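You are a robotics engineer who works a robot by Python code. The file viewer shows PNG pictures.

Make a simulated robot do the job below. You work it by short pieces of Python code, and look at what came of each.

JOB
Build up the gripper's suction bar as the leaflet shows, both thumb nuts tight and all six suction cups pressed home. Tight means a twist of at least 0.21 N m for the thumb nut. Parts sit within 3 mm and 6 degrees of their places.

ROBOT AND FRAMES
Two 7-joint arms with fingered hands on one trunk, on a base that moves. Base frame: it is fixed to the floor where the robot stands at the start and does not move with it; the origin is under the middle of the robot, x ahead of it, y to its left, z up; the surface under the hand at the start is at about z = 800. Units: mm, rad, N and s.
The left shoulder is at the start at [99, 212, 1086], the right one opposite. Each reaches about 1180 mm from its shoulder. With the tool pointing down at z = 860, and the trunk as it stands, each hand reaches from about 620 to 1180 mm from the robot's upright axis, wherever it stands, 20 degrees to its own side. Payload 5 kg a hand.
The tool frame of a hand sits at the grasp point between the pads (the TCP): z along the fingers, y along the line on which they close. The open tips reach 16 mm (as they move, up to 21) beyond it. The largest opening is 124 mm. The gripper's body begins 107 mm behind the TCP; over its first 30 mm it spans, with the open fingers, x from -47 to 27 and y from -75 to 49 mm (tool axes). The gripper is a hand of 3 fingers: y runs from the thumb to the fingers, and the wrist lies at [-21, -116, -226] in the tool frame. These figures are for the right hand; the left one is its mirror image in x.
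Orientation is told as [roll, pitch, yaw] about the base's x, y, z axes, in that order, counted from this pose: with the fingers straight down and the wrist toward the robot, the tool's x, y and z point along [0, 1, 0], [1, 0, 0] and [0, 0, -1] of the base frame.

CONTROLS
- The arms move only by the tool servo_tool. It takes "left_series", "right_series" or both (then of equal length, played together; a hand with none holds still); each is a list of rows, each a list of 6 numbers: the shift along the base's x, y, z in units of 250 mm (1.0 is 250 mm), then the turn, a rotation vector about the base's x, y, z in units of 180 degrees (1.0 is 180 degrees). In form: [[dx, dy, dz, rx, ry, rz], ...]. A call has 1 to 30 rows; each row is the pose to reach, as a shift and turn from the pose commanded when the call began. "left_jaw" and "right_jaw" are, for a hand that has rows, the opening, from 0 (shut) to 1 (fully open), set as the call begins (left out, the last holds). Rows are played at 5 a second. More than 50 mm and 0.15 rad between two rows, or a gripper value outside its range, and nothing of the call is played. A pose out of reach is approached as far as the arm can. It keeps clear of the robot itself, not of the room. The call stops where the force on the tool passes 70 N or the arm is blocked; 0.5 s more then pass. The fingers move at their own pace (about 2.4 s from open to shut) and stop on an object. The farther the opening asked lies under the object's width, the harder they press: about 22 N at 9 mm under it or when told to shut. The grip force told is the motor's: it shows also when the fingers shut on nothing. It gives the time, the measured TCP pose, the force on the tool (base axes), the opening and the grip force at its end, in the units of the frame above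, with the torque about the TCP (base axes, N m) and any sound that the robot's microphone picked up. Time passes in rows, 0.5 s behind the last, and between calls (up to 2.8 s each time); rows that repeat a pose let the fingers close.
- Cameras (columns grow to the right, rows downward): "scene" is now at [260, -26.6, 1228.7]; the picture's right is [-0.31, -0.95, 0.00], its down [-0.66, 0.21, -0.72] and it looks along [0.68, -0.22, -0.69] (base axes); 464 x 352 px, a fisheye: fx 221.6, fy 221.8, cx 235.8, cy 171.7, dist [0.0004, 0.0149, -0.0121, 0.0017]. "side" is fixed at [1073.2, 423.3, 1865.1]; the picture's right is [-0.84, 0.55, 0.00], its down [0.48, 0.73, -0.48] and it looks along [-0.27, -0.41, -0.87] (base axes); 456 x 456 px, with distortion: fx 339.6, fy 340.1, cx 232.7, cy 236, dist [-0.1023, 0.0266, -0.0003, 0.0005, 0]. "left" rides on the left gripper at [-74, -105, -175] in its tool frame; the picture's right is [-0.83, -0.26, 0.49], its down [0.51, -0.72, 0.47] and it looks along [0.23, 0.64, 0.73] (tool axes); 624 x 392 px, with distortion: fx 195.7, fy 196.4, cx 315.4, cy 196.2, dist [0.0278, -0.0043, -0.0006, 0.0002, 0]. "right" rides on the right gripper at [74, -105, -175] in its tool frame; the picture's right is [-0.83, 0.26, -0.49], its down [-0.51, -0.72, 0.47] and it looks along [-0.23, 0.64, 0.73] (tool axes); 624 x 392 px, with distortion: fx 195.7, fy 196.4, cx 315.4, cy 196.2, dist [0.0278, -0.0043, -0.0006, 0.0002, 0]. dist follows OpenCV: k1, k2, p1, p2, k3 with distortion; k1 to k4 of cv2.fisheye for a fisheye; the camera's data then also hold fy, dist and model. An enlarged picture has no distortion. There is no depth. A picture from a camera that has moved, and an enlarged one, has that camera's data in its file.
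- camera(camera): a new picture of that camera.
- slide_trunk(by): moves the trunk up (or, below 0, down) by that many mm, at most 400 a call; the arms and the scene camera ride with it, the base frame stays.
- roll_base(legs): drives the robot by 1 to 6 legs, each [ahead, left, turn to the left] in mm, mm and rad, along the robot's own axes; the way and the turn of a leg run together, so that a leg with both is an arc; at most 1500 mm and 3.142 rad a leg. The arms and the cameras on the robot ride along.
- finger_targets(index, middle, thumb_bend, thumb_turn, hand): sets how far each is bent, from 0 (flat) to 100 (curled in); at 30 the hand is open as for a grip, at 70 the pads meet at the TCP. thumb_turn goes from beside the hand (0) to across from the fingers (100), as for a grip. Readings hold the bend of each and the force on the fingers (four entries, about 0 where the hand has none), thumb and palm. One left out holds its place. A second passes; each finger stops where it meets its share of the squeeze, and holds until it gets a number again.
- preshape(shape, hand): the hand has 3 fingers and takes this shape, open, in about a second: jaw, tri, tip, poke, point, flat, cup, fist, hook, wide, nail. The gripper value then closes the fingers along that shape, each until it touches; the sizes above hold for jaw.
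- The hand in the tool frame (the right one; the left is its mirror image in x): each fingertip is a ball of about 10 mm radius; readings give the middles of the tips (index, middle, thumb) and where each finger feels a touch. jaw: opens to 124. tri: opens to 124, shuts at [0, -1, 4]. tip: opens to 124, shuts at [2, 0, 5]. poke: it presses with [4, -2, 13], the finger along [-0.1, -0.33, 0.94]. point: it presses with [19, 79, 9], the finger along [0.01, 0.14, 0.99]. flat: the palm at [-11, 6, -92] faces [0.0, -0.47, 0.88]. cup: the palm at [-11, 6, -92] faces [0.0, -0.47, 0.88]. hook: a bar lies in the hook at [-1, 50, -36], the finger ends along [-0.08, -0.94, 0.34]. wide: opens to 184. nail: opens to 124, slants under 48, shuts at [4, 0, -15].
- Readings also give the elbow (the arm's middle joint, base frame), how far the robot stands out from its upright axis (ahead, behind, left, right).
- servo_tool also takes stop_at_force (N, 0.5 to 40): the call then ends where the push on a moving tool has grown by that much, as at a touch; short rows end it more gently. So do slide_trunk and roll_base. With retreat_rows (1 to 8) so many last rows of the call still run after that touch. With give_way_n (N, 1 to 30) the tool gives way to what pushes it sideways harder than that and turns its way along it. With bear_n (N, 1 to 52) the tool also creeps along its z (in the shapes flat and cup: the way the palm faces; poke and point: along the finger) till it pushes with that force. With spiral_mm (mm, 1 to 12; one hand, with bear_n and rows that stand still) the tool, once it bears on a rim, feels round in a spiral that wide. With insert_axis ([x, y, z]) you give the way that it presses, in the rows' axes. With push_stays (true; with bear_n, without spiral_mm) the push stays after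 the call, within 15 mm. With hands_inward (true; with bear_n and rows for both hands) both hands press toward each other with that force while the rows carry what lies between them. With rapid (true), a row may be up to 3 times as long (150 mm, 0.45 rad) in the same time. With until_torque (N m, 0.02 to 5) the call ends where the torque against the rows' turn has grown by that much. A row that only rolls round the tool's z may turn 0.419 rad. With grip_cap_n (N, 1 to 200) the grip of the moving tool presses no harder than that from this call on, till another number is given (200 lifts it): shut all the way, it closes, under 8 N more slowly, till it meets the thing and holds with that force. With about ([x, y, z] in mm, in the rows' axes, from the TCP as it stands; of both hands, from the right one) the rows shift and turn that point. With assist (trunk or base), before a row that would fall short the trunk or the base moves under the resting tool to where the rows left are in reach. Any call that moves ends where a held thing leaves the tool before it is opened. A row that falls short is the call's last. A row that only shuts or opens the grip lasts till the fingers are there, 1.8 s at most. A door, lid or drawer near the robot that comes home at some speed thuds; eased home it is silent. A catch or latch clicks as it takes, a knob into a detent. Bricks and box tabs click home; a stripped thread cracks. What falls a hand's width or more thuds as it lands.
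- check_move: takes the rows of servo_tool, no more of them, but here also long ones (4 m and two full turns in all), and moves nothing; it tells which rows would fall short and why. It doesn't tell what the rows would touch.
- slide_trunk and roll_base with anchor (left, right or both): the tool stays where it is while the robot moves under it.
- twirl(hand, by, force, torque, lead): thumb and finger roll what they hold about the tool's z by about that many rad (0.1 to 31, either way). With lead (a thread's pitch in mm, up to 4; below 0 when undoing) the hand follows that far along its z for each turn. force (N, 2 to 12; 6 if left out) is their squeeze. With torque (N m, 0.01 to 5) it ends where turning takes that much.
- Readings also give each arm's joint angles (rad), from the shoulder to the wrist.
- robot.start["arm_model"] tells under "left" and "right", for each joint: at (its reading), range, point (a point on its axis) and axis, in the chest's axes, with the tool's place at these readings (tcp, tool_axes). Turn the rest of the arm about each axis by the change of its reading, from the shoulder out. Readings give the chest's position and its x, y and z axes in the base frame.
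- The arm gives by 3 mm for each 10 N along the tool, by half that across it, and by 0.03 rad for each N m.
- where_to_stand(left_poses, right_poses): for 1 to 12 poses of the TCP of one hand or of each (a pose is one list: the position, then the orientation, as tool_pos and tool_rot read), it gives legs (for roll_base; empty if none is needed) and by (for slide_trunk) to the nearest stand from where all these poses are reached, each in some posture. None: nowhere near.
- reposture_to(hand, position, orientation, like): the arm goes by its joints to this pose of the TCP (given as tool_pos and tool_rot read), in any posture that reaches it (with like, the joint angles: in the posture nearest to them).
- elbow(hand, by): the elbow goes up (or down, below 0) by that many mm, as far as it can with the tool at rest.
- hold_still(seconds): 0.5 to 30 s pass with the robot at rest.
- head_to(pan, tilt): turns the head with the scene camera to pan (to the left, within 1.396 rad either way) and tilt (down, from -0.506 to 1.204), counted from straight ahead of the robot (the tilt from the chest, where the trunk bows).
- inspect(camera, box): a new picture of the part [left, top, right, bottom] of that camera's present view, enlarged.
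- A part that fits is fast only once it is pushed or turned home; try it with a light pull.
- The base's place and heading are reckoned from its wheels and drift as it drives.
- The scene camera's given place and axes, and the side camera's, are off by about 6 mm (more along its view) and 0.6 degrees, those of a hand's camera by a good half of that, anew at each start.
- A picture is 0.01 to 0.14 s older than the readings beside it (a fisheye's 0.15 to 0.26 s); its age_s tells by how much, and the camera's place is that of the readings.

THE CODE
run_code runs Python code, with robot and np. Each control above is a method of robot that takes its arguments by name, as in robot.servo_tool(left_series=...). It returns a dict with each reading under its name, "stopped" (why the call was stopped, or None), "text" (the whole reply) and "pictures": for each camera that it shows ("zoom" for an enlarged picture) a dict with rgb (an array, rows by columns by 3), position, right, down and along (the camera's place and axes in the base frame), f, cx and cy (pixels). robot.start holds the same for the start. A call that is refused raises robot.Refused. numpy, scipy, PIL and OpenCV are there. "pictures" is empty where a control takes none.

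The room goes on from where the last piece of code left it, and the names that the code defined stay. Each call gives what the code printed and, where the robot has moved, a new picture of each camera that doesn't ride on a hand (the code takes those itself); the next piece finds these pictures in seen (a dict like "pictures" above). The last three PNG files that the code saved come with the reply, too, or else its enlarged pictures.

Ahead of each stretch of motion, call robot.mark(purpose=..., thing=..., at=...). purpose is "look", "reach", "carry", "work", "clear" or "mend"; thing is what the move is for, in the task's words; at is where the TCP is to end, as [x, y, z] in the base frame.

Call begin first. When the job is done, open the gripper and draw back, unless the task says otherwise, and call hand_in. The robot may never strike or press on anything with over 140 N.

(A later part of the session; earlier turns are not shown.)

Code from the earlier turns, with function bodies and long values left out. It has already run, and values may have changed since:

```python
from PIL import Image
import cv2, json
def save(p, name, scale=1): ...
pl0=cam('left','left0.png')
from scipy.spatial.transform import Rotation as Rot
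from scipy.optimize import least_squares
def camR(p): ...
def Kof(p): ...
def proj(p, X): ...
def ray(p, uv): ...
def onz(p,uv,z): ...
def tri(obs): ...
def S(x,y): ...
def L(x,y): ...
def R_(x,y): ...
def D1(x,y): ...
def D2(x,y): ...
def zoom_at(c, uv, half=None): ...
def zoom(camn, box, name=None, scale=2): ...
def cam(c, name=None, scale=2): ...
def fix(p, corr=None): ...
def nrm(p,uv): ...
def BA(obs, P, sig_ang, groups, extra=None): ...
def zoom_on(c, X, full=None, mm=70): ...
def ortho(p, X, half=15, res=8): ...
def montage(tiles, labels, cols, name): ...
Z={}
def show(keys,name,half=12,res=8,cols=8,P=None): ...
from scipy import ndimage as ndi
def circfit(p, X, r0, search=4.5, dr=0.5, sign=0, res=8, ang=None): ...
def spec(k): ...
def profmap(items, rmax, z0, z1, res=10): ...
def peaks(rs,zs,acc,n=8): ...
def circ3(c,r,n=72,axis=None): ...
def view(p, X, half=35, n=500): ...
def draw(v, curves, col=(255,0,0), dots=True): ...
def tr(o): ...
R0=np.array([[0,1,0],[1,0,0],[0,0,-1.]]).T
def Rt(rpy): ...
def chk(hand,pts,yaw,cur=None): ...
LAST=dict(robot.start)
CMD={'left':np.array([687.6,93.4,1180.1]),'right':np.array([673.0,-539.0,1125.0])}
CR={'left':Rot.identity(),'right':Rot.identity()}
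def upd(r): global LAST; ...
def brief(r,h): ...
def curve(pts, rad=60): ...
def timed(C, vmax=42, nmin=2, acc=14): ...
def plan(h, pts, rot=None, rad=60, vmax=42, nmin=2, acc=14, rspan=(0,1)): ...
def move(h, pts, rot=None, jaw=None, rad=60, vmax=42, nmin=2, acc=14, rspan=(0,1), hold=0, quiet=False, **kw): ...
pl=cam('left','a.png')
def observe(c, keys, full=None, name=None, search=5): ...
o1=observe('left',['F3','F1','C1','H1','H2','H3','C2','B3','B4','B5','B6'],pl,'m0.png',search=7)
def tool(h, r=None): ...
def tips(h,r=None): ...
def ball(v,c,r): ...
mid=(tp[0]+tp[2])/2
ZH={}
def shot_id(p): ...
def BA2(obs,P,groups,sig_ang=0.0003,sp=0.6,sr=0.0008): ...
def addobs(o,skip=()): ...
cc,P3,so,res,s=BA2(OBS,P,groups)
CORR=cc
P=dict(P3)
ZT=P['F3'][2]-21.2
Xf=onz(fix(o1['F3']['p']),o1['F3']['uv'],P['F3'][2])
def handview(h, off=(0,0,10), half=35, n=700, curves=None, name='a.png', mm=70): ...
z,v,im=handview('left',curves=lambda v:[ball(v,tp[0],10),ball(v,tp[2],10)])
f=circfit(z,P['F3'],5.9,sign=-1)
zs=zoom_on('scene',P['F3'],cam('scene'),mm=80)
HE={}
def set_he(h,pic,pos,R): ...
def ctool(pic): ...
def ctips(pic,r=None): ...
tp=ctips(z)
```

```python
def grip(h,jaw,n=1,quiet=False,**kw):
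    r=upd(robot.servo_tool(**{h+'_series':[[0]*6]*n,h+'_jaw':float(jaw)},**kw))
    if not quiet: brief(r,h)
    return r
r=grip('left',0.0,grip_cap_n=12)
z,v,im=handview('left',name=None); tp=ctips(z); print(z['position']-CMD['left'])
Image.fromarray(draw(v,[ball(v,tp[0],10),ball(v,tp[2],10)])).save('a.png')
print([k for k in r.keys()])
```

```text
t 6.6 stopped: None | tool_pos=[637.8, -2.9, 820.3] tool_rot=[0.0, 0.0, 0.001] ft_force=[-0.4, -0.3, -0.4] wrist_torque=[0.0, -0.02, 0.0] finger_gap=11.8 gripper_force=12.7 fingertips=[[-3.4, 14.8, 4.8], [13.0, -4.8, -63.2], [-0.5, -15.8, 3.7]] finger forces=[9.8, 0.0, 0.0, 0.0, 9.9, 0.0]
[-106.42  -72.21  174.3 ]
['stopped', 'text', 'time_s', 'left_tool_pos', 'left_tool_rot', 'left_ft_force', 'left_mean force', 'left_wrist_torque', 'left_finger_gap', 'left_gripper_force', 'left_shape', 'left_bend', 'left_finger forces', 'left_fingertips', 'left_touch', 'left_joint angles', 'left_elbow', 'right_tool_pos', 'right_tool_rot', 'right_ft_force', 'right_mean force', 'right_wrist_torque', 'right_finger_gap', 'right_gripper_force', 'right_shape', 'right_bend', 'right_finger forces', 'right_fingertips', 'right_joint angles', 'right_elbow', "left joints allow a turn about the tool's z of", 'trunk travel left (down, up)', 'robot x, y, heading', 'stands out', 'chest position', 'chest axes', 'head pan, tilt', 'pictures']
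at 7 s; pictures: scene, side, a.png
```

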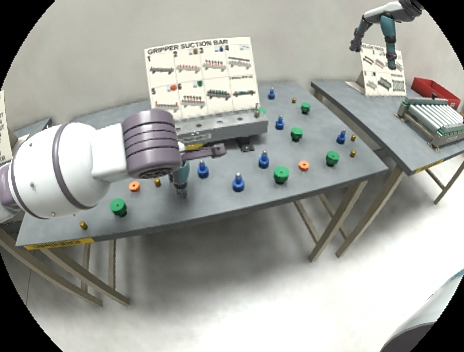

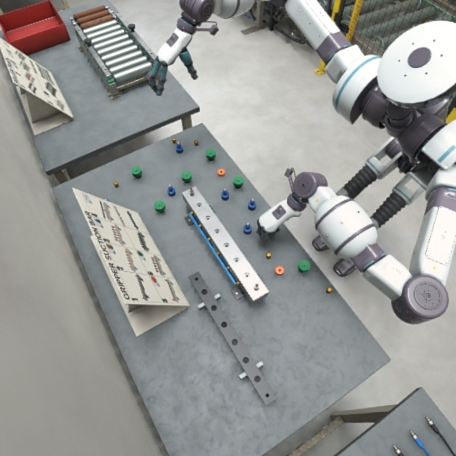

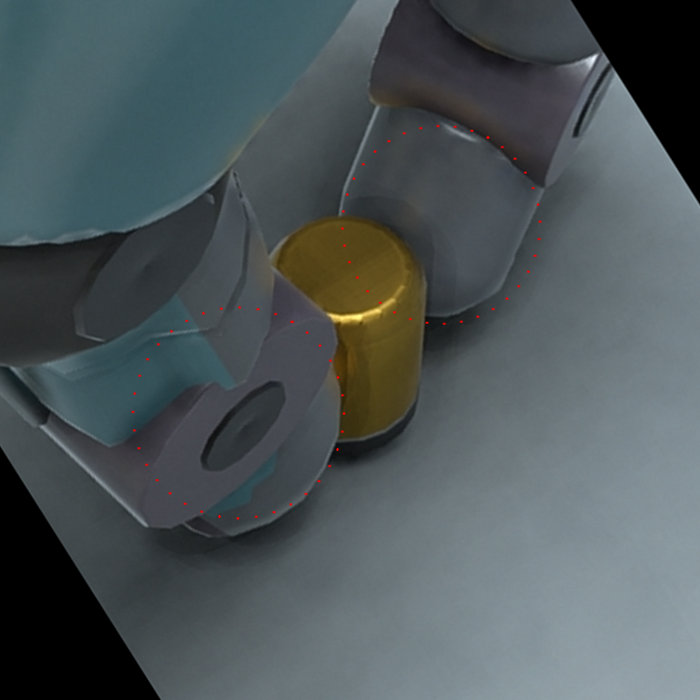

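```python
ZB=P['B3'][2]
tgt=np.array([P['B3'][0]-0.5,P['B3'][1]+1.5,ZB+21.5+10])
robot.mark(purpose='carry',thing='brass filter',at=list(tgt-[0,0,15]))
c0=CMD['left'].copy()
r=move('left',[[c0[0],c0[1],940],[tgt[0],tgt[1],940],tgt],rad=[70,40])
pl=cam('left','a.png')
o2=observe('left',['B3','B4','B5','B6','T2','H1','H2','H3','P7'],pl,'m0.png',search=5)
z,v,im=handview('left',off=(0,0,15),name='b.png'); print(z['position']-CMD['left'])
```

```text
t 9.0 stopped: None | tool_pos=[803.5, -17.7, 916.0] tool_rot=[0.0, 0.001, 0.001] ft_force=[-0.2, -0.5, 0.4] wrist_torque=[-0.01, 0.0, 0.03] finger_gap=11.8 gripper_force=12.0 fingertips=[[-3.4, 14.8, 4.8], [12.9, -2.8, -71.1], [-0.5, -15.8, 3.7]] finger forces=[10.3, 0.0, 0.0, 0.0, 10.2, 0.0]
B3 [1.34 0.31] r8.61 s7.7 | B4 [1.28 0.19] r8.70 s17.4 | B5 [1.38 0.16] r8.70 s19.0 | B6 [1.44 0.03] r8.67 s16.9 | T2 [1.47 0.03] r2.94 s8.9 | H1 [1.22 0.  ] r3.50 s20.5 | P7 [1.69 0.16] r4.70 s8.7 | 
[-104.6   -74.13  174.55]
at 9 s; pictures: scene, side, a.png, m0.png, b.png
```

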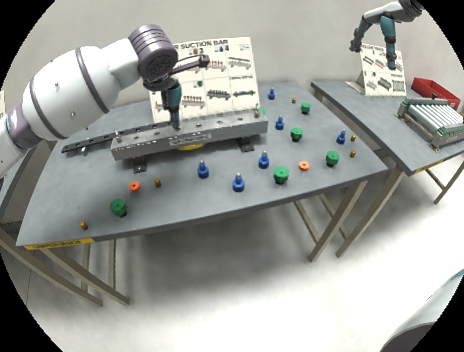

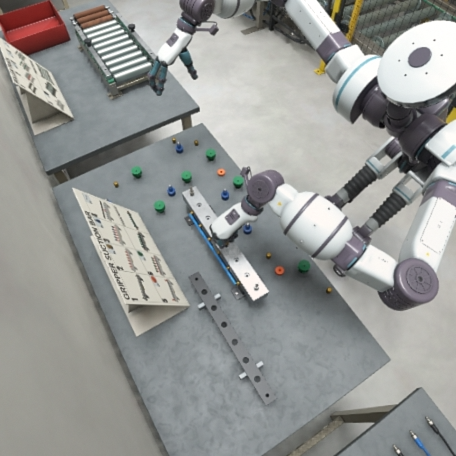

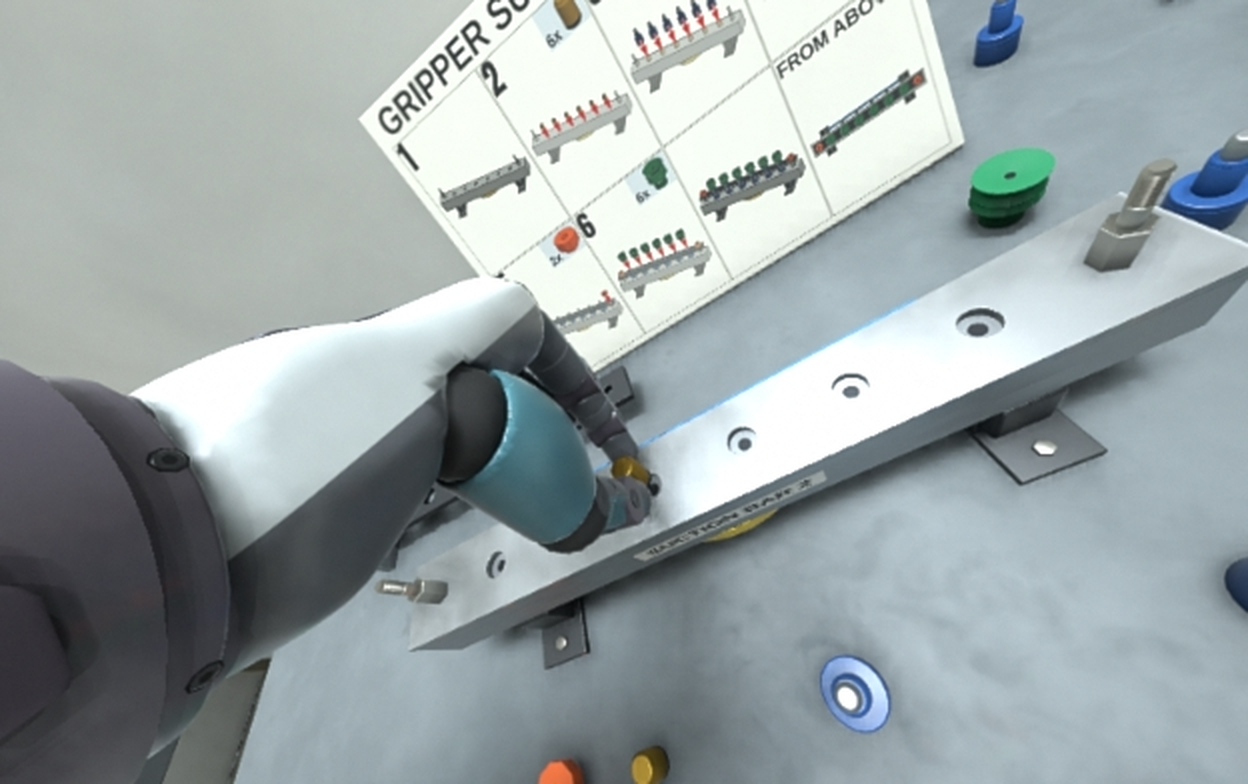

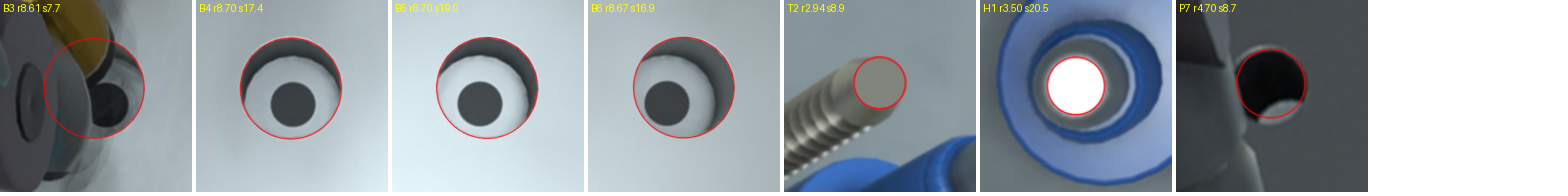

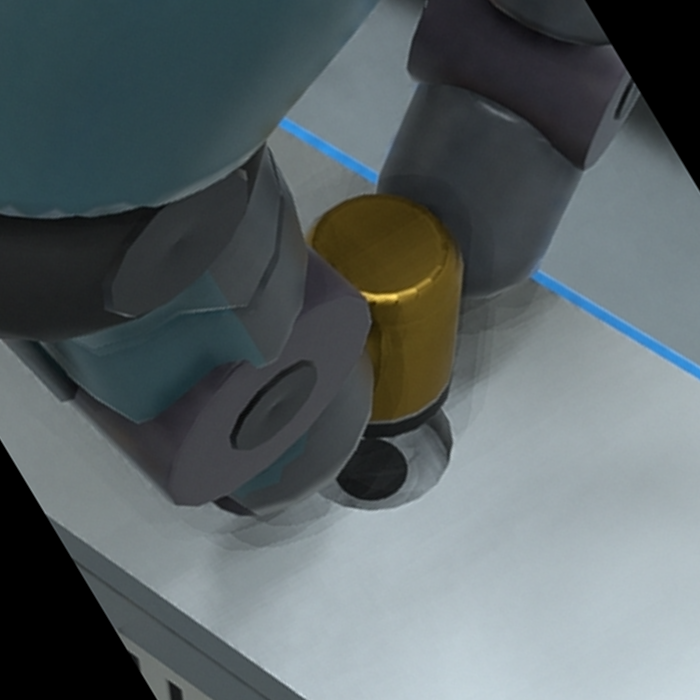

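```python
def pnp(o, skip=(), sr=0.001, verbose=True):
    ks=[k for k in o if k not in skip]; q=fix(o[ks[0]]['p']); c0=q['position']
    D=np.array([ray(fix(o[k]['p']),o[k]['uv']) for k in ks]); X=np.array([P[k] for k in ks])
    def e(x):
        d=Rot.from_rotvec(x[:3]).apply(D); return np.cross(X-c0-x[3:],d)
    def f(x):
        u=e(x).ravel()/0.15; return np.r_[np.sign(u)*np.sqrt(8*(np.sqrt(1+u*u/4)-1)),x[:3]/sr,x[3:]/2.0]
    s=least_squares(f,np.zeros(6),x_scale=[.001]*3+[1]*3); x=s.x
    if verbose: print('pnp',np.degrees(x[:3]),x[3:],dict(zip(ks,np.linalg.norm(e(x),axis=1).round(2).tolist())))
    return x
def true_pic(p,x):
    # picture whose pose, after fix(), is the PnP pose
    q=fix(p); R=camR(q)@Rot.from_rotvec(x[:3]).as_matrix().T; pos=q['position']+x[3:]
    k=CORR[p['cam']]; Rr=Rot.from_rotvec(k[:3]).as_matrix().T@R
    o=dict(p); o['right'],o['down'],o['along']=Rr; o['position']=pos-Rr.T@k[3:]; return o
x2=pnp(o2,skip=('P7',)); zt=true_pic(z,x2); print('tool true - CMD',ctool(zt)[0]-CMD['left'], Rot.from_matrix(ctool(zt)[1]@R0.T).as_rotvec()*57.3)
x1=pnp(o1,skip=('F1',)); print(ctool(true_pic(o1['F3']['p'],x1))[0]-np.array([637.42,-3.69,875.]))
Xb=P['B3']+[0,0,14]
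T=[]
for c in ['scene','side']:
    zz=zoom_on(c,Xb,cam(c),mm=60); T.append(view(zz,Xb,30,600)['rgb'])
montage(T,['scene','side'],2,'m0.png')
```

```text
pnp [ 0.    0.01 -0.04] [-1.23 -0.11 -0.17] {'B3': 0.08, 'B4': 0.05, 'B5': 0.03, 'B6': 0.04, 'T2': 0.04, 'H1': 0.11}
tool true - CMD [ 0.61 -0.08 -0.22] [-0.01  0.    0.1 ]
pnp [-0.01 -0.03  0.02] [-0.3  -0.45  0.01] {'F3': 0.02, 'C1': 0.04, 'H1': 0.08, 'H2': 0.03, 'H3': 0.08, 'C2': 0.02, 'B3': 0.04, 'B4': 0.05, 'B5': 0.05, 'B6': 0.03}
[-0.16 -0.76 -1.16]
at 9 s; pictures: m0.png
```

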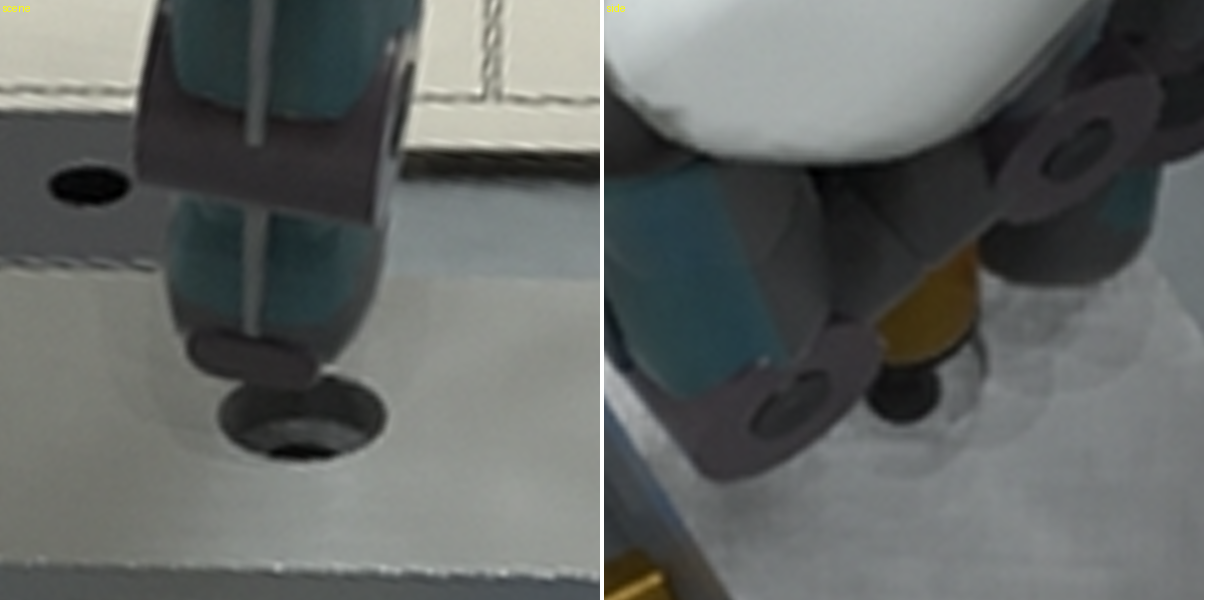

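```python
from skimage import measure as _m
```

```text
Traceback (most recent call last):
  File "code24", line 2, in <module>
    from skimage import measure as _m
ModuleNotFoundError: No module named 'skimage'
at 9 s; pictures: none, as the robot has not moved
```

```python
from scipy.spatial import ConvexHull
MODEL={'F':[[(7.85,2.7),(7.85,18.0),(7.4,19.7),(6.5,20.8),(5.4,21.2)]],
 'H':[[(14.8,0),(14.8,20),(14.2,21.1),(13.5,21.4)],[(7.75,21),(7.75,39.3),(6.9,40.8)]],
 'C':[[(12.4,0),(12.4,12)],[(12,13),(19.5,18),(12,22)],[(12,22),(19.5,26),(12,30)],[(12,31),(20,37.2),(20,37.8)]],
 'N':[[(15,5),(15,16.8)]]}
def chroma(im,t):
    f=cv2.GaussianBlur(im.astype(np.float32),(0,0),1.2); r,g,b=f[...,0],f[...,1],f[...,2]; s=r+g+b+25
    return {'F':(r+g-2*b)/s/0.6,'H':(2*b-r-g)/s/0.55,'C':(2*g-r-b)/s/0.45,'N':(r-b)/s/0.36}[t]
def contour(v,t,thr=0.5,maxn=400,seed=None):
    c=chroma(v['rgb'],t); m=(c>thr).astype(np.uint8); m=cv2.morphologyEx(m,cv2.MORPH_OPEN,np.ones((5,5),np.uint8))
    if seed is not None: m=m*seed
    n,lab,st,_=cv2.connectedComponentsWithStats(m)
    if n<2: return np.zeros((0,2))
    i=1+np.argmax(st[1:,4]); cs,_=cv2.findContours((lab==i).astype(np.uint8),cv2.RETR_EXTERNAL,cv2.CHAIN_APPROX_NONE)
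    p=max(cs,key=len)[:,0,:].astype(float); ps=ndi.gaussian_filter1d(p,4,axis=0,mode='wrap')
    tg=np.roll(ps,-3,0)-np.roll(ps,3,0); tg/=np.linalg.norm(tg,axis=1,keepdims=True)+1e-9; nn=np.c_[tg[:,1],-tg[:,0]]
    # move each point to the steepest colour edge near it
    f=cv2.GaussianBlur(v['rgb'].astype(np.float32),(0,0),1.2); f=np.sqrt(f+4); w=np.arange(-7,7.01,.5)
    xy=(ps[:,None,:]+w[None,:,None]*nn[:,None,:]).astype(np.float32)
    cc_=cv2.remap(c,xy[...,0],xy[...,1],1); ff=cv2.remap(f,xy[...,0],xy[...,1],1)
    g=np.linalg.norm(ff[:,2:]-ff[:,:-2],axis=-1); j=g.argmax(1)+1
    out=ps+w[j][:,None]*nn; H,W=c.shape
    ok=(out[:,0]>3)&(out[:,0]<W-4)&(out[:,1]>3)&(out[:,1]<H-4); out=out[ok]
    return out[::max(1,len(out)//maxn)]
TH=np.linspace(0,2*np.pi,60,endpoint=False)
def hulls(v,t,x,model=None):
    R=Rot.from_rotvec([x[3],x[4],0]).as_matrix(); out=[]; Rc=camR(v)
    for piece in (model or MODEL[t]):
        th=TH if t!='N' else x[5]+np.arange(10)*np.pi/5
        pts=np.concatenate([np.c_[r*np.cos(th),r*np.sin(th),np.full(len(th),z)] for r,z in piece])@R.T+x[:3]
        C=(pts-v['position'])@Rc.T; uv=C[:,:2]/C[:,2:]*v['f']+[v['cx'],v['cy']]
        h=ConvexHull(uv); out.append((h.equations,uv[h.vertices]))
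    return out
def sdf(v,t,x,pts,model=None):
    d=np.min([(pts@e[:,:2].T+e[:,2]).max(1) for e,_ in hulls(v,t,x,model)],0)
    return d*np.linalg.norm(x[:3]-v['position'])/v['f']
def partfit(views,t,x0,sig,thr=0.5,name='m0.png',extra=None,model=None,scales=(1.0,0.5,0.25)):
    x0=np.array(x0,float); sig=np.array(sig,float); cs=[]
    for v in views:
        seed=np.zeros(v['rgb'].shape[:2],np.uint8)
        for _,poly in hulls(v,t,x0,model): cv2.fillPoly(seed,[poly.astype(np.int32)],1)
        k=int(5*v['f']/np.linalg.norm(x0[:3]-v['position'])); seed=(cv2.distanceTransform(1-seed,cv2.DIST_L2,3)<k).astype(np.uint8)
        cs.append(contour(v,t,thr,seed=seed))
    x=x0.copy()
    for sc in scales:
        def f(x):
            o=[(x-x0)/sig]
            for v,c in zip(views,cs):
                if len(c)==0: continue
                d=sdf(v,t,x,c,model); s=np.where(d>0,sc*1.5,sc)
                o.append(d/np.sqrt(1+(d/s)**2)/0.15*np.sqrt(25/max(len(c),200)))
            return np.concatenate(o)
        s=least_squares(f,x,x_scale=np.r_[1,1,1,.05,.05,.1][:len(x)],diff_step=None); x=s.x
    T=[]
    for v,c in zip(views,cs):
        im=v['rgb'].copy()
        for _,poly in hulls(v,t,x,model): cv2.polylines(im,[(poly*16).astype(np.int32)],True,(255,0,0),1,cv2.LINE_AA,4)
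        if len(c):
            d=sdf(v,t,x,c,model)
            for u,dd in zip(c[::2],d[::2]): cv2.circle(im,(int(u[0]*16),int(u[1]*16)),14,(0,255,255) if abs(dd)<.3 else (255,0,255),-1,cv2.LINE_AA,4)
        if extra:
            for cu in extra:
                for u in proj(v,cu)[::2]: cv2.circle(im,(int(u[0]*16),int(u[1]*16)),12,(255,255,0),-1,cv2.LINE_AA,4)
        T.append(im)
    if name: montage(T,['']*len(T),len(T),name)
    return x,T
def side_true(keys):
    o=observe('side',keys); return pnp(o)
zside=zoom_on('side',Xb,cam('side'),mm=60)
x0=np.r_[ctool(zt)[0]+[0.5,-1,-21.3],0,0]
vs=[view(zt,x0[:3]+[0,0,8],22,600),view(zside,x0[:3]+[0,0,8],22,600)]
x,_=partfit(vs,'F',x0,[3,3,1.5,.05,.05],extra=[circ3(P['B3'],8.65)])
print('part-hole',x[:3]-P['B3'],np.degrees(x[3:]),'part-tool',x[:3]-ctool(zt)[0])
```

```text
part-hole [ 0.6  -0.29 12.81] [ 0.58 -0.97] part-tool [  0.49  -1.71 -18.46]
at 9 s; pictures: m0.png
```

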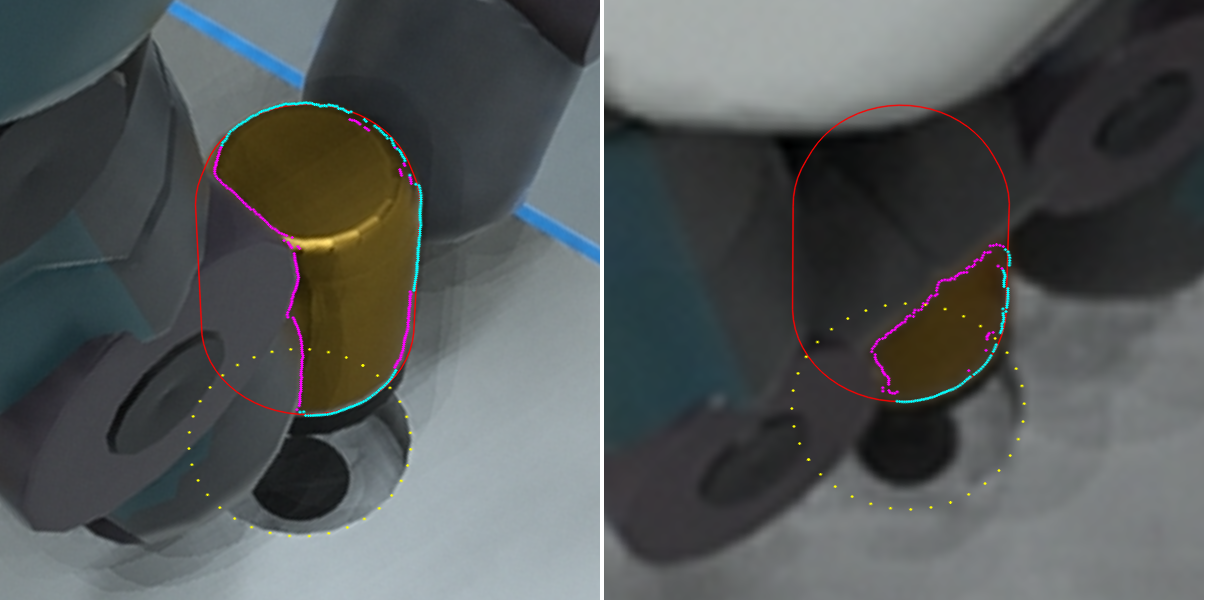

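```python
def tryfit(k,pics,half,name,hz):
    x0=np.r_[P[k][:2],ZT,0,0]
    if k[0]=='N': x0=np.r_[x0,0.0]
    vs=[view(p,x0[:3]+[0,0,hz],half,500) for p in pics]
    x,T=partfit(vs,k[0],x0,[3,3,1.5,.05,.05,5][:len(x0)],name=None)
    print(k,x[:3]-x0[:3],np.degrees(x[3:])); return T
T=tryfit('F3',[true_pic(o1['F3']['p'],x1),Z['F3','side'],Z['F3','scene']],18,None,10)
T+=tryfit('H2',[Z['H2','left'],Z['H2','side'],Z['H2','scene']],32,None,25)
T+=tryfit('C4',[Z['C4','left'],Z['C4','right'],Z['C4','scene']],32,None,20)
montage(T,['']*9,3,'m0.png')
```

```text
F3 [ 0.11 -0.15  1.3 ] [-0.19 -0.3 ]
H2 [0.11 0.03 0.37] [ 0.12 -0.13]
C4 [-0.12 -0.35  0.25] [-0.3  -0.09]
at 9 s; pictures: m0.png
```

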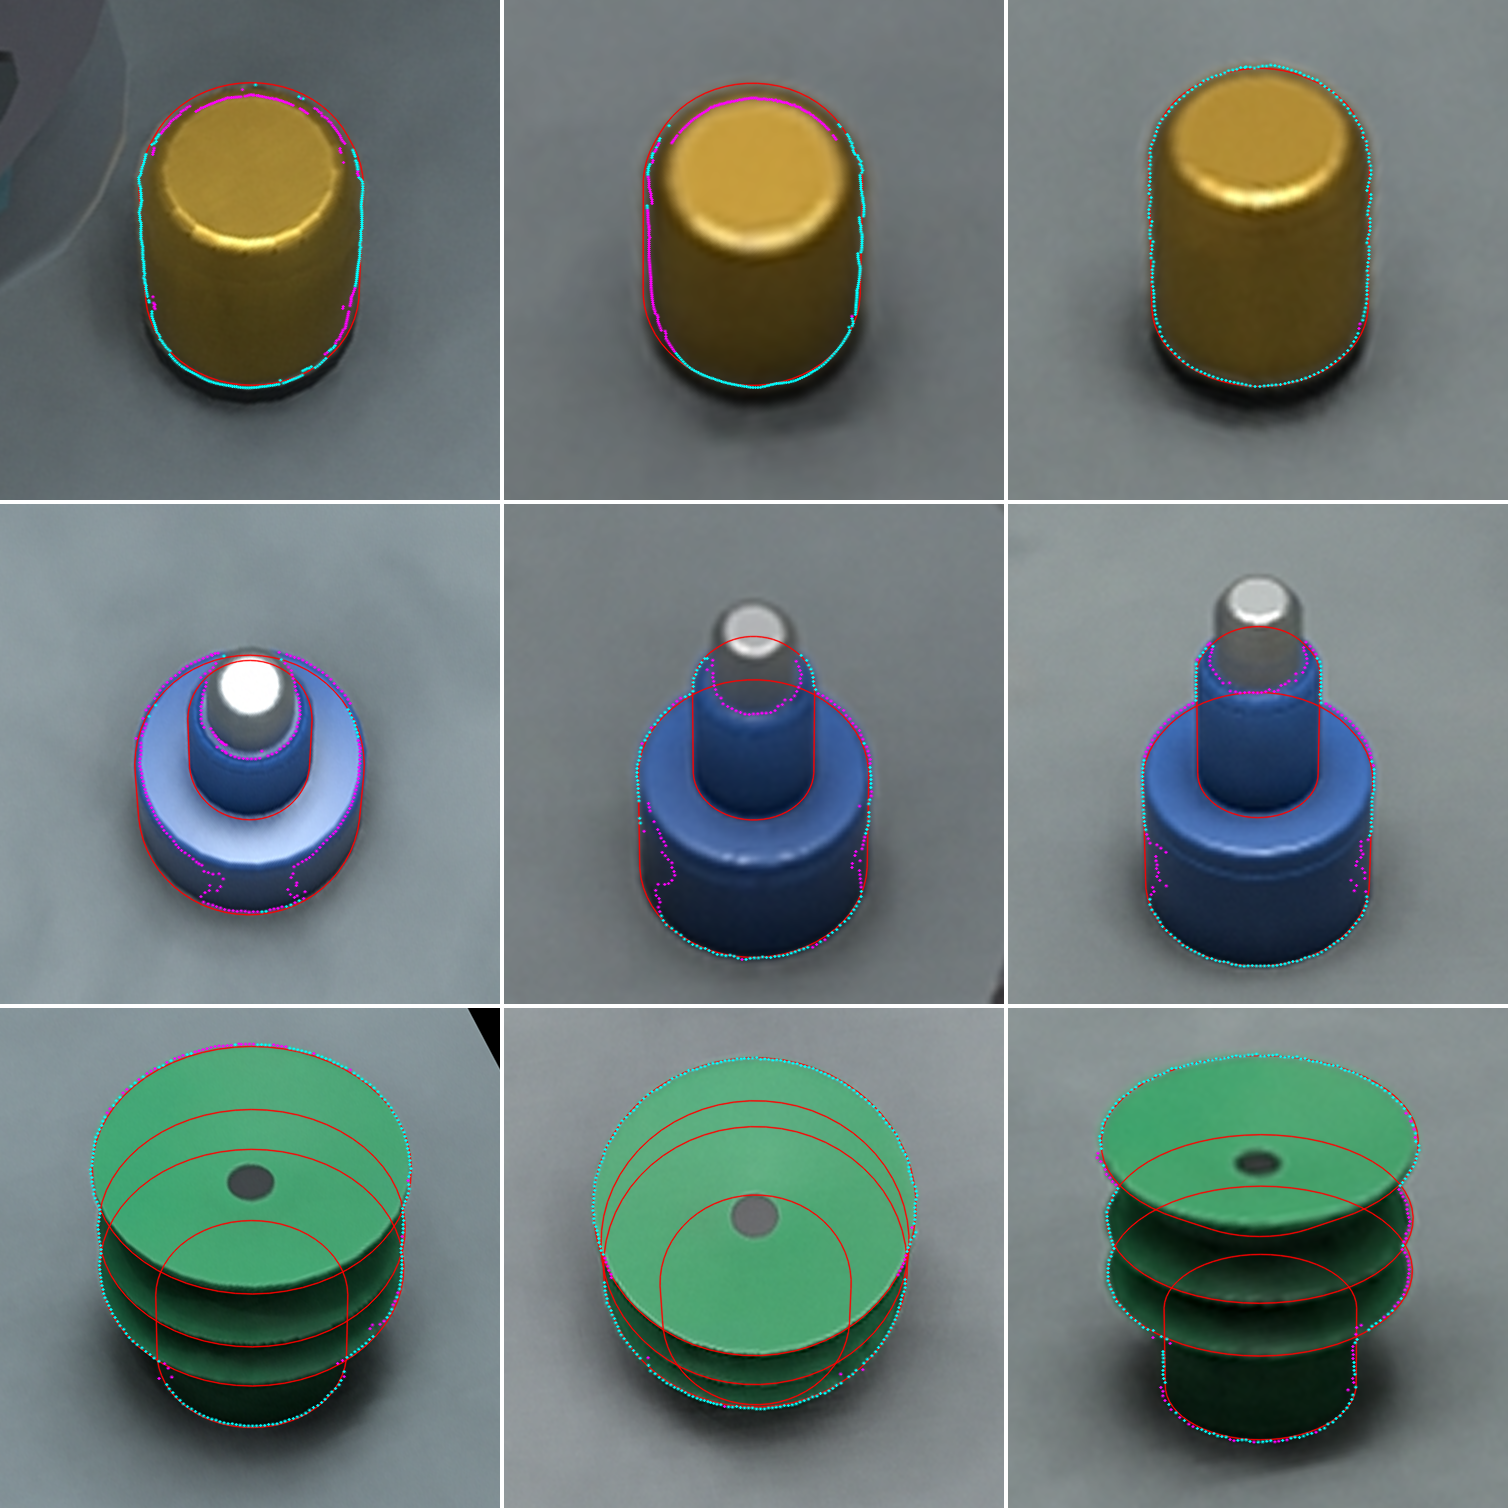

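```python
ZT+=0.3
MODEL['F']=[[(7.55,3.6),(7.85,7),(7.85,19.0),(7.4,20.7),(6.5,21.8),(5.4,22.2)]]
MODEL['H']=[[(14.7,0),(14.85,20.6),(14.3,21.7),(13.6,22.1)],[(7.8,22),(7.8,39.3),(6.9,40.8)]]
def steps(h, offs, quiet=False, **kw):
    offs=np.array(offs,float); rows=np.c_[offs/250,np.zeros((len(offs),3))]
    r=upd(robot.servo_tool(**{h+'_series':rows.tolist()},**kw))
    CMD[h]=CMD[h]+offs[-1]
    if not quiet: brief(r,h); print('   mean',r.get(h+'_mean force'),'touch',r.get(h+'_touch'),'cmd',CMD[h])
    return r
d=np.array([-0.55,0.3,0])
r=steps('left',[d*.6+[0,0,-4],d+[0,0,-8.5],d+[0,0,-12],d+[0,0,-14.3],d+[0,0,-15.6],d+[0,0,-16.3]],stop_at_force=5)
z,v,im=handview('left',off=(0,0,10),name='b.png')
```

```text
t 10.8 stopped: stopped in row 6 (left hand): the force on the tool changed by as much as was asked; the commanded pose now lies on the row's line, as far along as the tool got | tool_pos=[803.4, -18.2, 902.1] tool_rot=[0.0, 0.0, 0.001] ft_force=[-0.4, 0.1, -0.2] wrist_torque=[0.01, -0.03, 0.02] finger_gap=11.9 gripper_force=11.3 fingertips=[[-3.4, 14.8, 4.8], [12.9, -2.8, -71.1], [-1.5, -15.4, 3.2]] finger forces=[12.2, 0.0, 0.0, 0.0, 10.5, 0.1]
   mean None touch [[-2.8, 9.0, 5.8], None, [-2.1, -6.6, 3.3]] cmd [802.75 -17.77 898.65]
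at 11 s; pictures: scene, side, b.png
```

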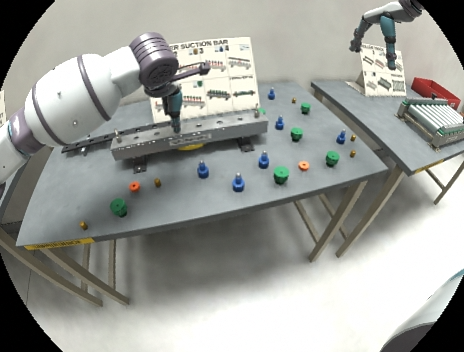

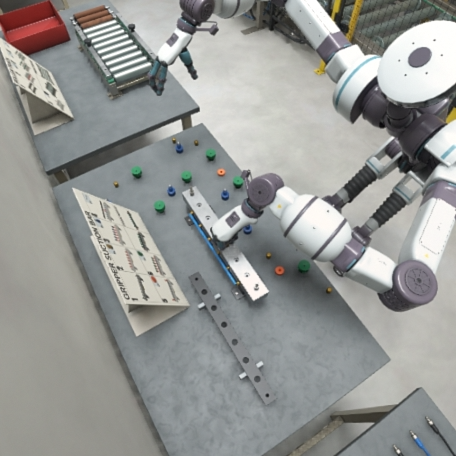

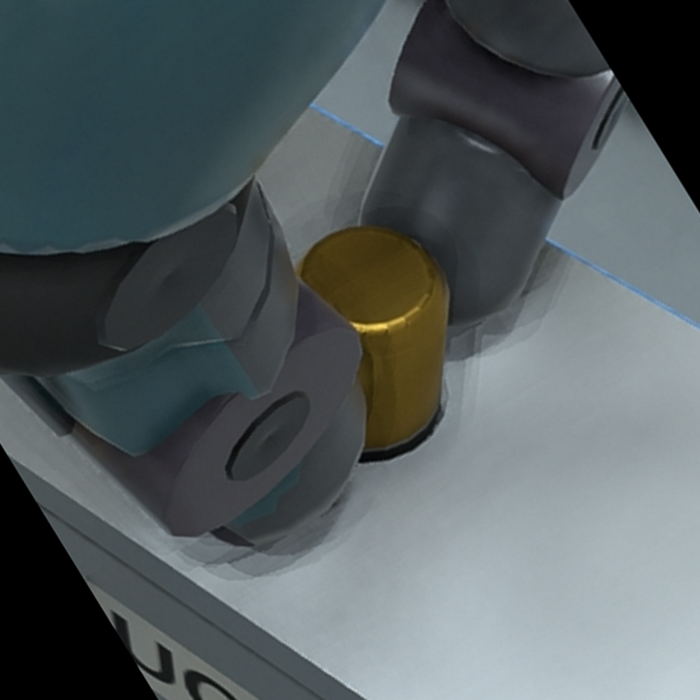

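```python
def locate(h, keys, name=None, full=None):
    o=observe(h,keys,full,name); o={k:f for k,f in o.items() if f['s']>7}
    x=pnp(o); return o,x
o3,x3=locate('left',['B4','B5','B6','H1','B1'])
zt=true_pic(z,x3); print('tool',ctool(zt)[0])
zside=zoom_on('side',P['B3']+[0,0,8],cam('side'),mm=60)
x0=np.r_[P['B3']+[0,0,-2],0,0]
vs=[view(zt,x0[:3]+[0,0,8],22,600),view(zside,x0[:3]+[0,0,8],22,600)]
x,_=partfit(vs,'F',x0,[3,3,1.5,.05,.05],extra=[circ3(P['B3'],8.65)])
print('part-hole',x[:3]-P['B3'],np.degrees(x[3:]),'part-tool',x[:3]-ctool(zt)[0])
print(robot.check_move(left_series=[[0]*6])['text'])
```

```text
B4 [0.72 0.69] r8.67 s17.4 | B5 [0.62 0.91] r8.67 s18.9 | B6 [0.44 1.19] r8.61 s17.5 | H1 [1.16 0.84] r3.47 s20.7 | B1 [1.22 0.34] r8.58 s15.3 | 
pnp [-0.05  0.01  0.08] [-1.05 -0.72  0.63] {'B4': 0.03, 'B5': 0.02, 'B6': 0.09, 'H1': 0.02, 'B1': 0.13}
tool [803.14 -17.88 901.3 ]
part-hole [-0.44 -0.53 -1.97] [-0.45  1.45] part-tool [  0.23  -2.21 -19.82]
every row is in reach
left fingertips at the last pose, as now bent (base frame): [[817.0, -21.0, 896.0], [799.0, -5.0, 972.0], [787.0, -19.0, 898.0]]
at 11 s; pictures: scene, side, m0.png
```

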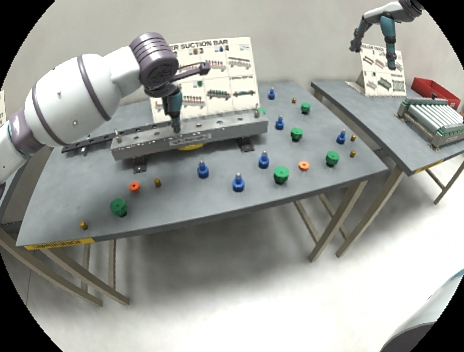

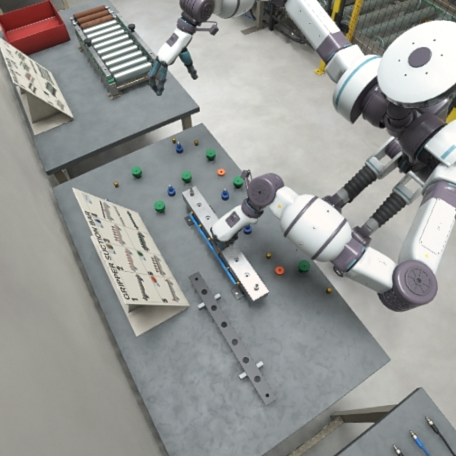

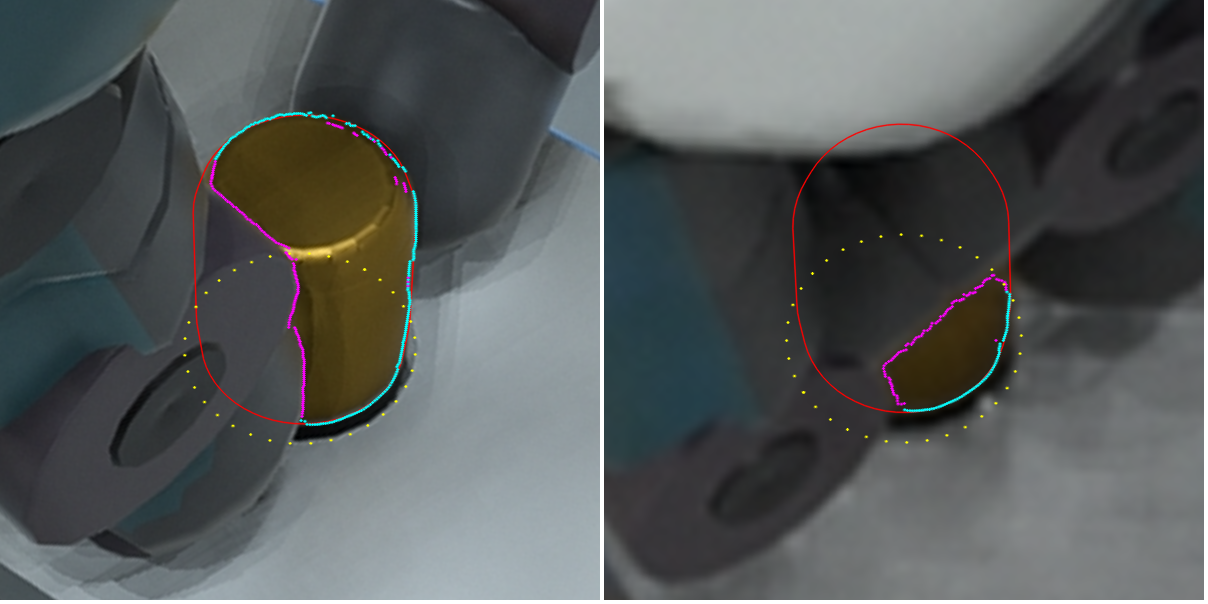

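```python
import re, ast
def sync(h):
    ft=np.array(LAST[h+'_fingertips']); R=CR[h].as_matrix()@R0; es=[]
    for s in (0,1/3,2/3):
        t=robot.check_move(**{h+'_series':[[s/250]*3+[0,0,0]]})['text']
        a=np.array(ast.literal_eval(t.split('(base frame):')[1].strip().split('\n')[0]))
        es.append(a-s-ft@R.T)
    e=np.concatenate(es); CMD[h]=e.mean(0); print('sync',h,CMD[h],'spread',np.ptp(e,axis=0)); return CMD[h]
sync('left')
def move(h, pts, rot=None, jaw=None, rad=60, vmax=42, nmin=2, acc=14, rspan=(0,1), hold=0, pre=0, quiet=False, **kw):
    rows,X,R1=plan(h,pts,rot,rad,vmax,nmin,acc,rspan)
    rows=np.r_[np.zeros((pre,6)),rows,np.repeat(rows[-1:],hold,0)]
    assert len(rows)<=30,len(rows)
    a={h+'_series':rows.tolist(),**kw}
    if jaw is not None: a[h+'_jaw']=float(jaw)
    t0=LAST['time_s']; r=upd(robot.servo_tool(**a))
    CMD[h]=X[-1].copy(); CR[h]=R1
    if not quiet: print('rows',len(rows),'dt',round(r['time_s']-t0,1),end=' '); brief(r,h)
    return r
robot.mark(purpose='clear',thing='brass filter',at=list(CMD['left']+[0,0,35]))
r=grip('left',0.27)
z,v,im=handview('left',off=(0,0,10),name=None); zt=true_pic(z,x3)
zside=zoom_on('side',P['B3']+[0,0,8],cam('side'),mm=60)
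x0=np.r_[P['B3']+[0,0,-4],0,0]
vs=[view(zt,x0[:3]+[0,0,8],22,600),view(zside,x0[:3]+[0,0,8],22,600)]
x,_=partfit(vs,'F',x0,[3,3,1.5,.05,.05],extra=[circ3(P['B3'],8.65)])
print('part-hole',x[:3]-P['B3'],np.degrees(x[3:]))
```

```text
sync left [802.47 -17.33 901.3 ] spread [1.27 1.07 1.07]
t 12.5 stopped: None | tool_pos=[803.4, -18.2, 901.8] tool_rot=[0.0, 0.0, 0.001] ft_force=[0.0, -0.1, -0.6] wrist_torque=[-0.01, -0.01, -0.01] finger_gap=36.7 gripper_force=0.0 fingertips=[[-1.1, 27.4, 5.1], [13.5, -4.6, -57.1], [-0.2, -28.6, 2.4]] finger forces=[0.0, 0.0, 0.1, 0.1, 0.0, 0.1]
part-hole [ 0.19 -0.   -5.11] [ 1.22 -2.27]
at 12 s; pictures: scene, side, m0.png
```

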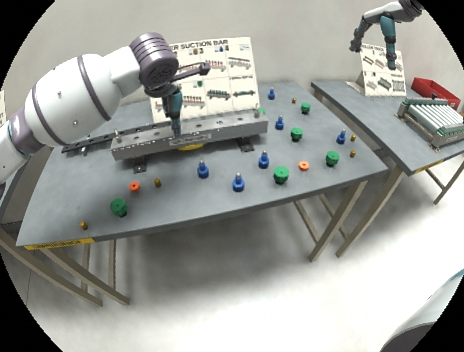

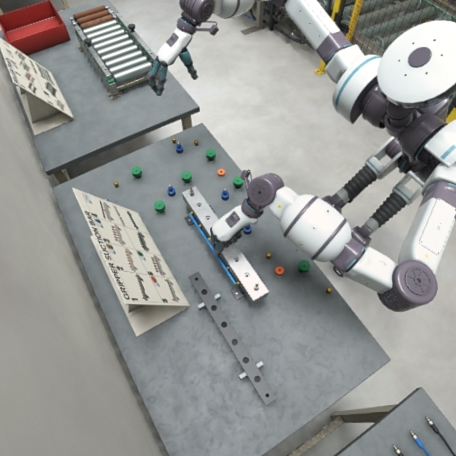

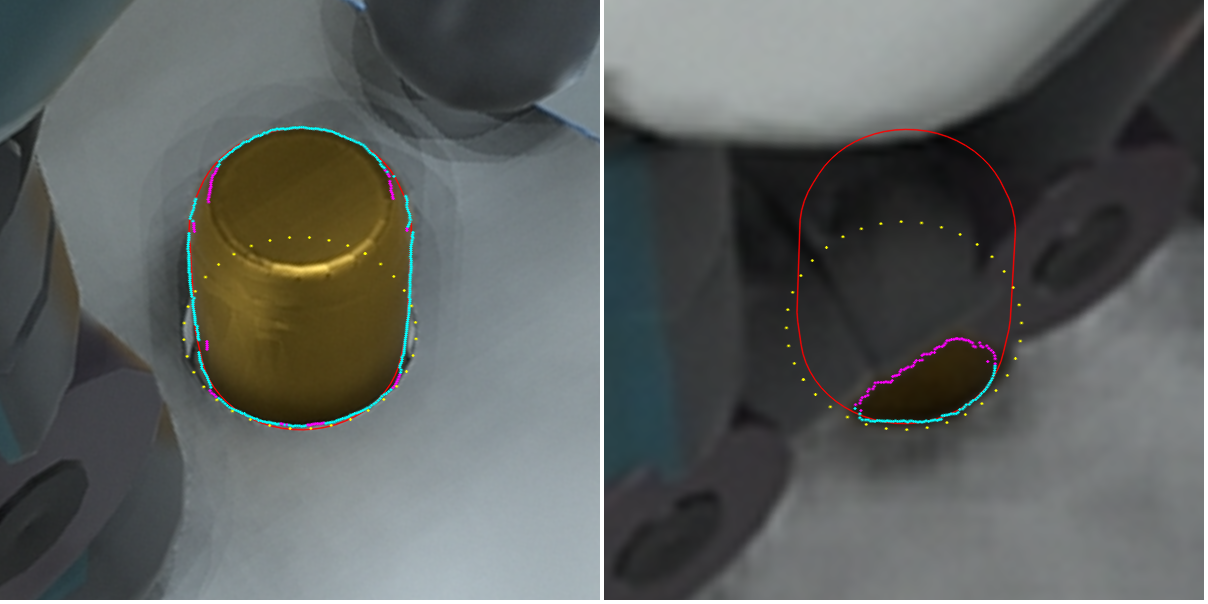

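```python
def hop(h, tgt, zc, rad=(40,70), **kw):
    c0=CMD[h].copy(); tgt=np.asarray(tgt,float)
    return move(h,[[c0[0],c0[1],zc],[tgt[0],tgt[1],zc],tgt],rad=list(rad),**kw)
def pregrasp(h,k,keys,half=22,hz=10,name='m0.png'):
    full=cam(h); o,x=locate(h,keys,full=full)
    X0=np.r_[P[k][:2],ZT]; z=true_pic(zoom_on(h,X0+[0,0,hz],full,mm=2*half+20),x); tl=ctool(z)[0]
    v=view(z,X0+[0,0,hz],half*1.5,700); tp=ctips(z)
    x0=np.r_[X0,0,0] if k[0]!='N' else np.r_[X0,0,0,0]
    xx,_=partfit([v],k[0],x0,[3,3,.05,.003,.003,5][:len(x0)],name=name,extra=[ball(v,tp[0],10),ball(v,tp[2],10)])
    print('true-CMD',tl-CMD[h],'part-map',xx[:3]-X0,'part-tool',xx[:3]-tl); return xx[:3]-tl
tgt=np.r_[P['F2'][:2]+[-0.2,2.5],821.8]
robot.mark(purpose='reach',thing='brass filter',at=list(tgt))
r=hop('left',tgt,945,rad=(30,60))
pt=pregrasp('left','F2',['H1','H2','H3','C2','C1','F1'])
```

```text
rows 10 dt 2.5 t 15.0 stopped: None | tool_pos=[683.8, 65.3, 822.1] tool_rot=[0.0, 0.0, 0.001] ft_force=[0.9, 0.0, -0.6] wrist_torque=[0.0, 0.01, 0.07] finger_gap=35.6 gripper_force=0.1 fingertips=[[-1.3, 26.3, 4.6], [13.5, -3.5, -56.4], [-0.2, -28.6, 2.4]] finger forces=[0.0, 0.1, 0.0, 0.0, 0.0, 0.2]
H1 [1.5  0.38] r3.77 s14.8 | C1 [0.97 0.72] r19.95 s12.0 | 
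pnp [ 0.02  0.01 -0.04] [-1.06 -0.49 -0.36] {'H1': 0.08, 'C1': 0.07}
true-CMD [-0.22 -0.03 -0.81] part-map [-0.58 -0.37  0.01] part-tool [ -0.16  -2.84 -22.02]
at 15 s; pictures: scene, side, m0.png
```

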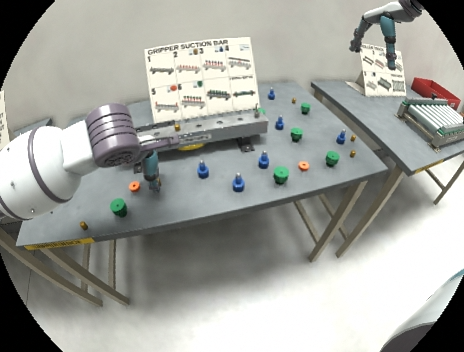

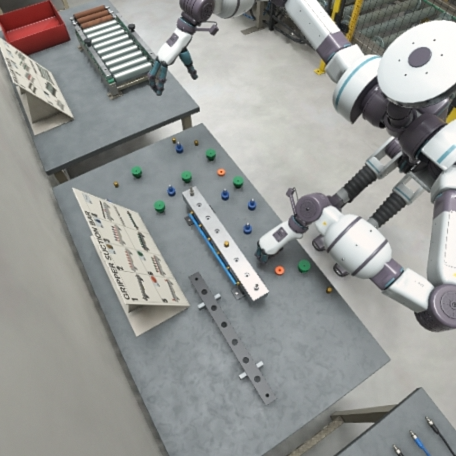

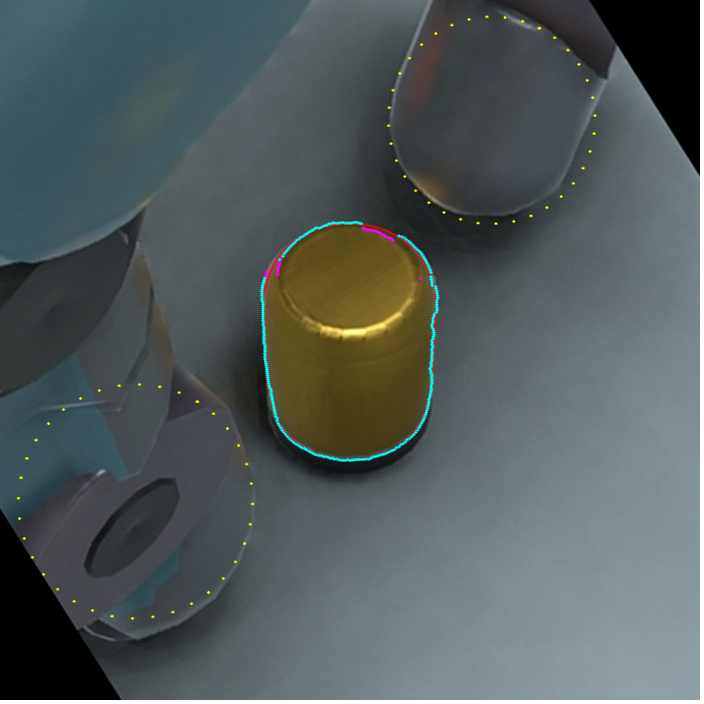

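```python
def hover_fit(h,t,target,keys,pt0,half=22,hz=8,zsig=0.7,extra=None,side=True,scene=False,name='m0.png',off=None):
    full=cam(h); o,x=locate(h,keys,full=full)
    tl=ctool(true_pic(full,x))[0]; x0=np.r_[tl+pt0,0,0]; Xc=x0[:3]+[0,0,hz]
    if t=='N': x0=np.r_[x0,0]
    z=true_pic(zoom_on(h,Xc,full,mm=2*half+16),x); vs=[view(z,Xc,half,600)]
    if side: vs.append(view(zoom_on('side',Xc,cam('side'),mm=2*half+16),Xc,half,600))
    xx,_=partfit(vs,t,x0,[3,3,zsig,.05,.05,5][:len(x0)],extra=extra,name=name)
    print('true-CMD',tl-CMD[h],'part-target',xx[:3]-target,'tilt',np.degrees(xx[3:]),'part-tool',xx[:3]-tl)
    return xx,tl
r=grip('left',0.0,grip_cap_n=12)
assert 9<r['left_finger_gap']<16
tgt=np.r_[P['B2'][:2]+[-1.0,2.2],ZB+22+8]
robot.mark(purpose='carry',thing='brass filter',at=list(tgt-[0,0,12]))
r=hop('left',tgt,945,rad=(70,35))
xx,tl=hover_fit('left','F',P['B2'],['B4','B5','B6','T1','H1'],np.array([0.3,-2.2,-21.3]),extra=[circ3(P['B2'],8.65)])
```

```text
t 16.9 stopped: None | tool_pos=[683.5, 64.7, 823.0] tool_rot=[0.0, 0.0, 0.001] ft_force=[0.3, -0.1, -0.4] wrist_torque=[0.02, 0.02, 0.0] finger_gap=12.5 gripper_force=11.7 fingertips=[[-3.2, 14.2, 5.1], [12.9, -3.3, -64.7], [0.3, -16.7, 3.2]] finger forces=[10.5, 0.0, 0.1, 0.0, 10.5, 0.0]
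rows 9 dt 2.4 t 19.3 stopped: None | tool_pos=[805.6, 44.1, 913.5] tool_rot=[0.0, 0.0, 0.001] ft_force=[0.6, 0.1, -0.9] wrist_torque=[-0.03, 0.0, 0.02] finger_gap=11.1 gripper_force=12.1 fingertips=[[-3.2, 14.2, 5.1], [12.1, -2.7, -70.8], [0.3, -16.7, 3.2]] finger forces=[10.9, 0.0, 0.0, 0.0, 10.5, 0.0]
B4 [1.44 1.75] r8.70 s18.6 | B5 [1.56 1.62] r8.67 s16.2 | B6 [1.53 1.47] r8.61 s17.4 | T1 [1.5  2.03] r2.94 s7.1 | H1 [1.31 1.62] r3.62 s18.4 | 
pnp [ 0.   -0.   -0.01] [-1.36 -1.73 -0.27] {'B4': 0.08, 'B5': 0.06, 'B6': 0.03, 'T1': 0.03, 'H1': 0.06}
true-CMD [ 0.4  -0.03 -0.63] part-target [-1.5  -0.64  6.37] tilt [ 0.25 -0.11] part-tool [ -0.9   -2.81 -23.  ]
at 19 s; pictures: scene, side, m0.png
```

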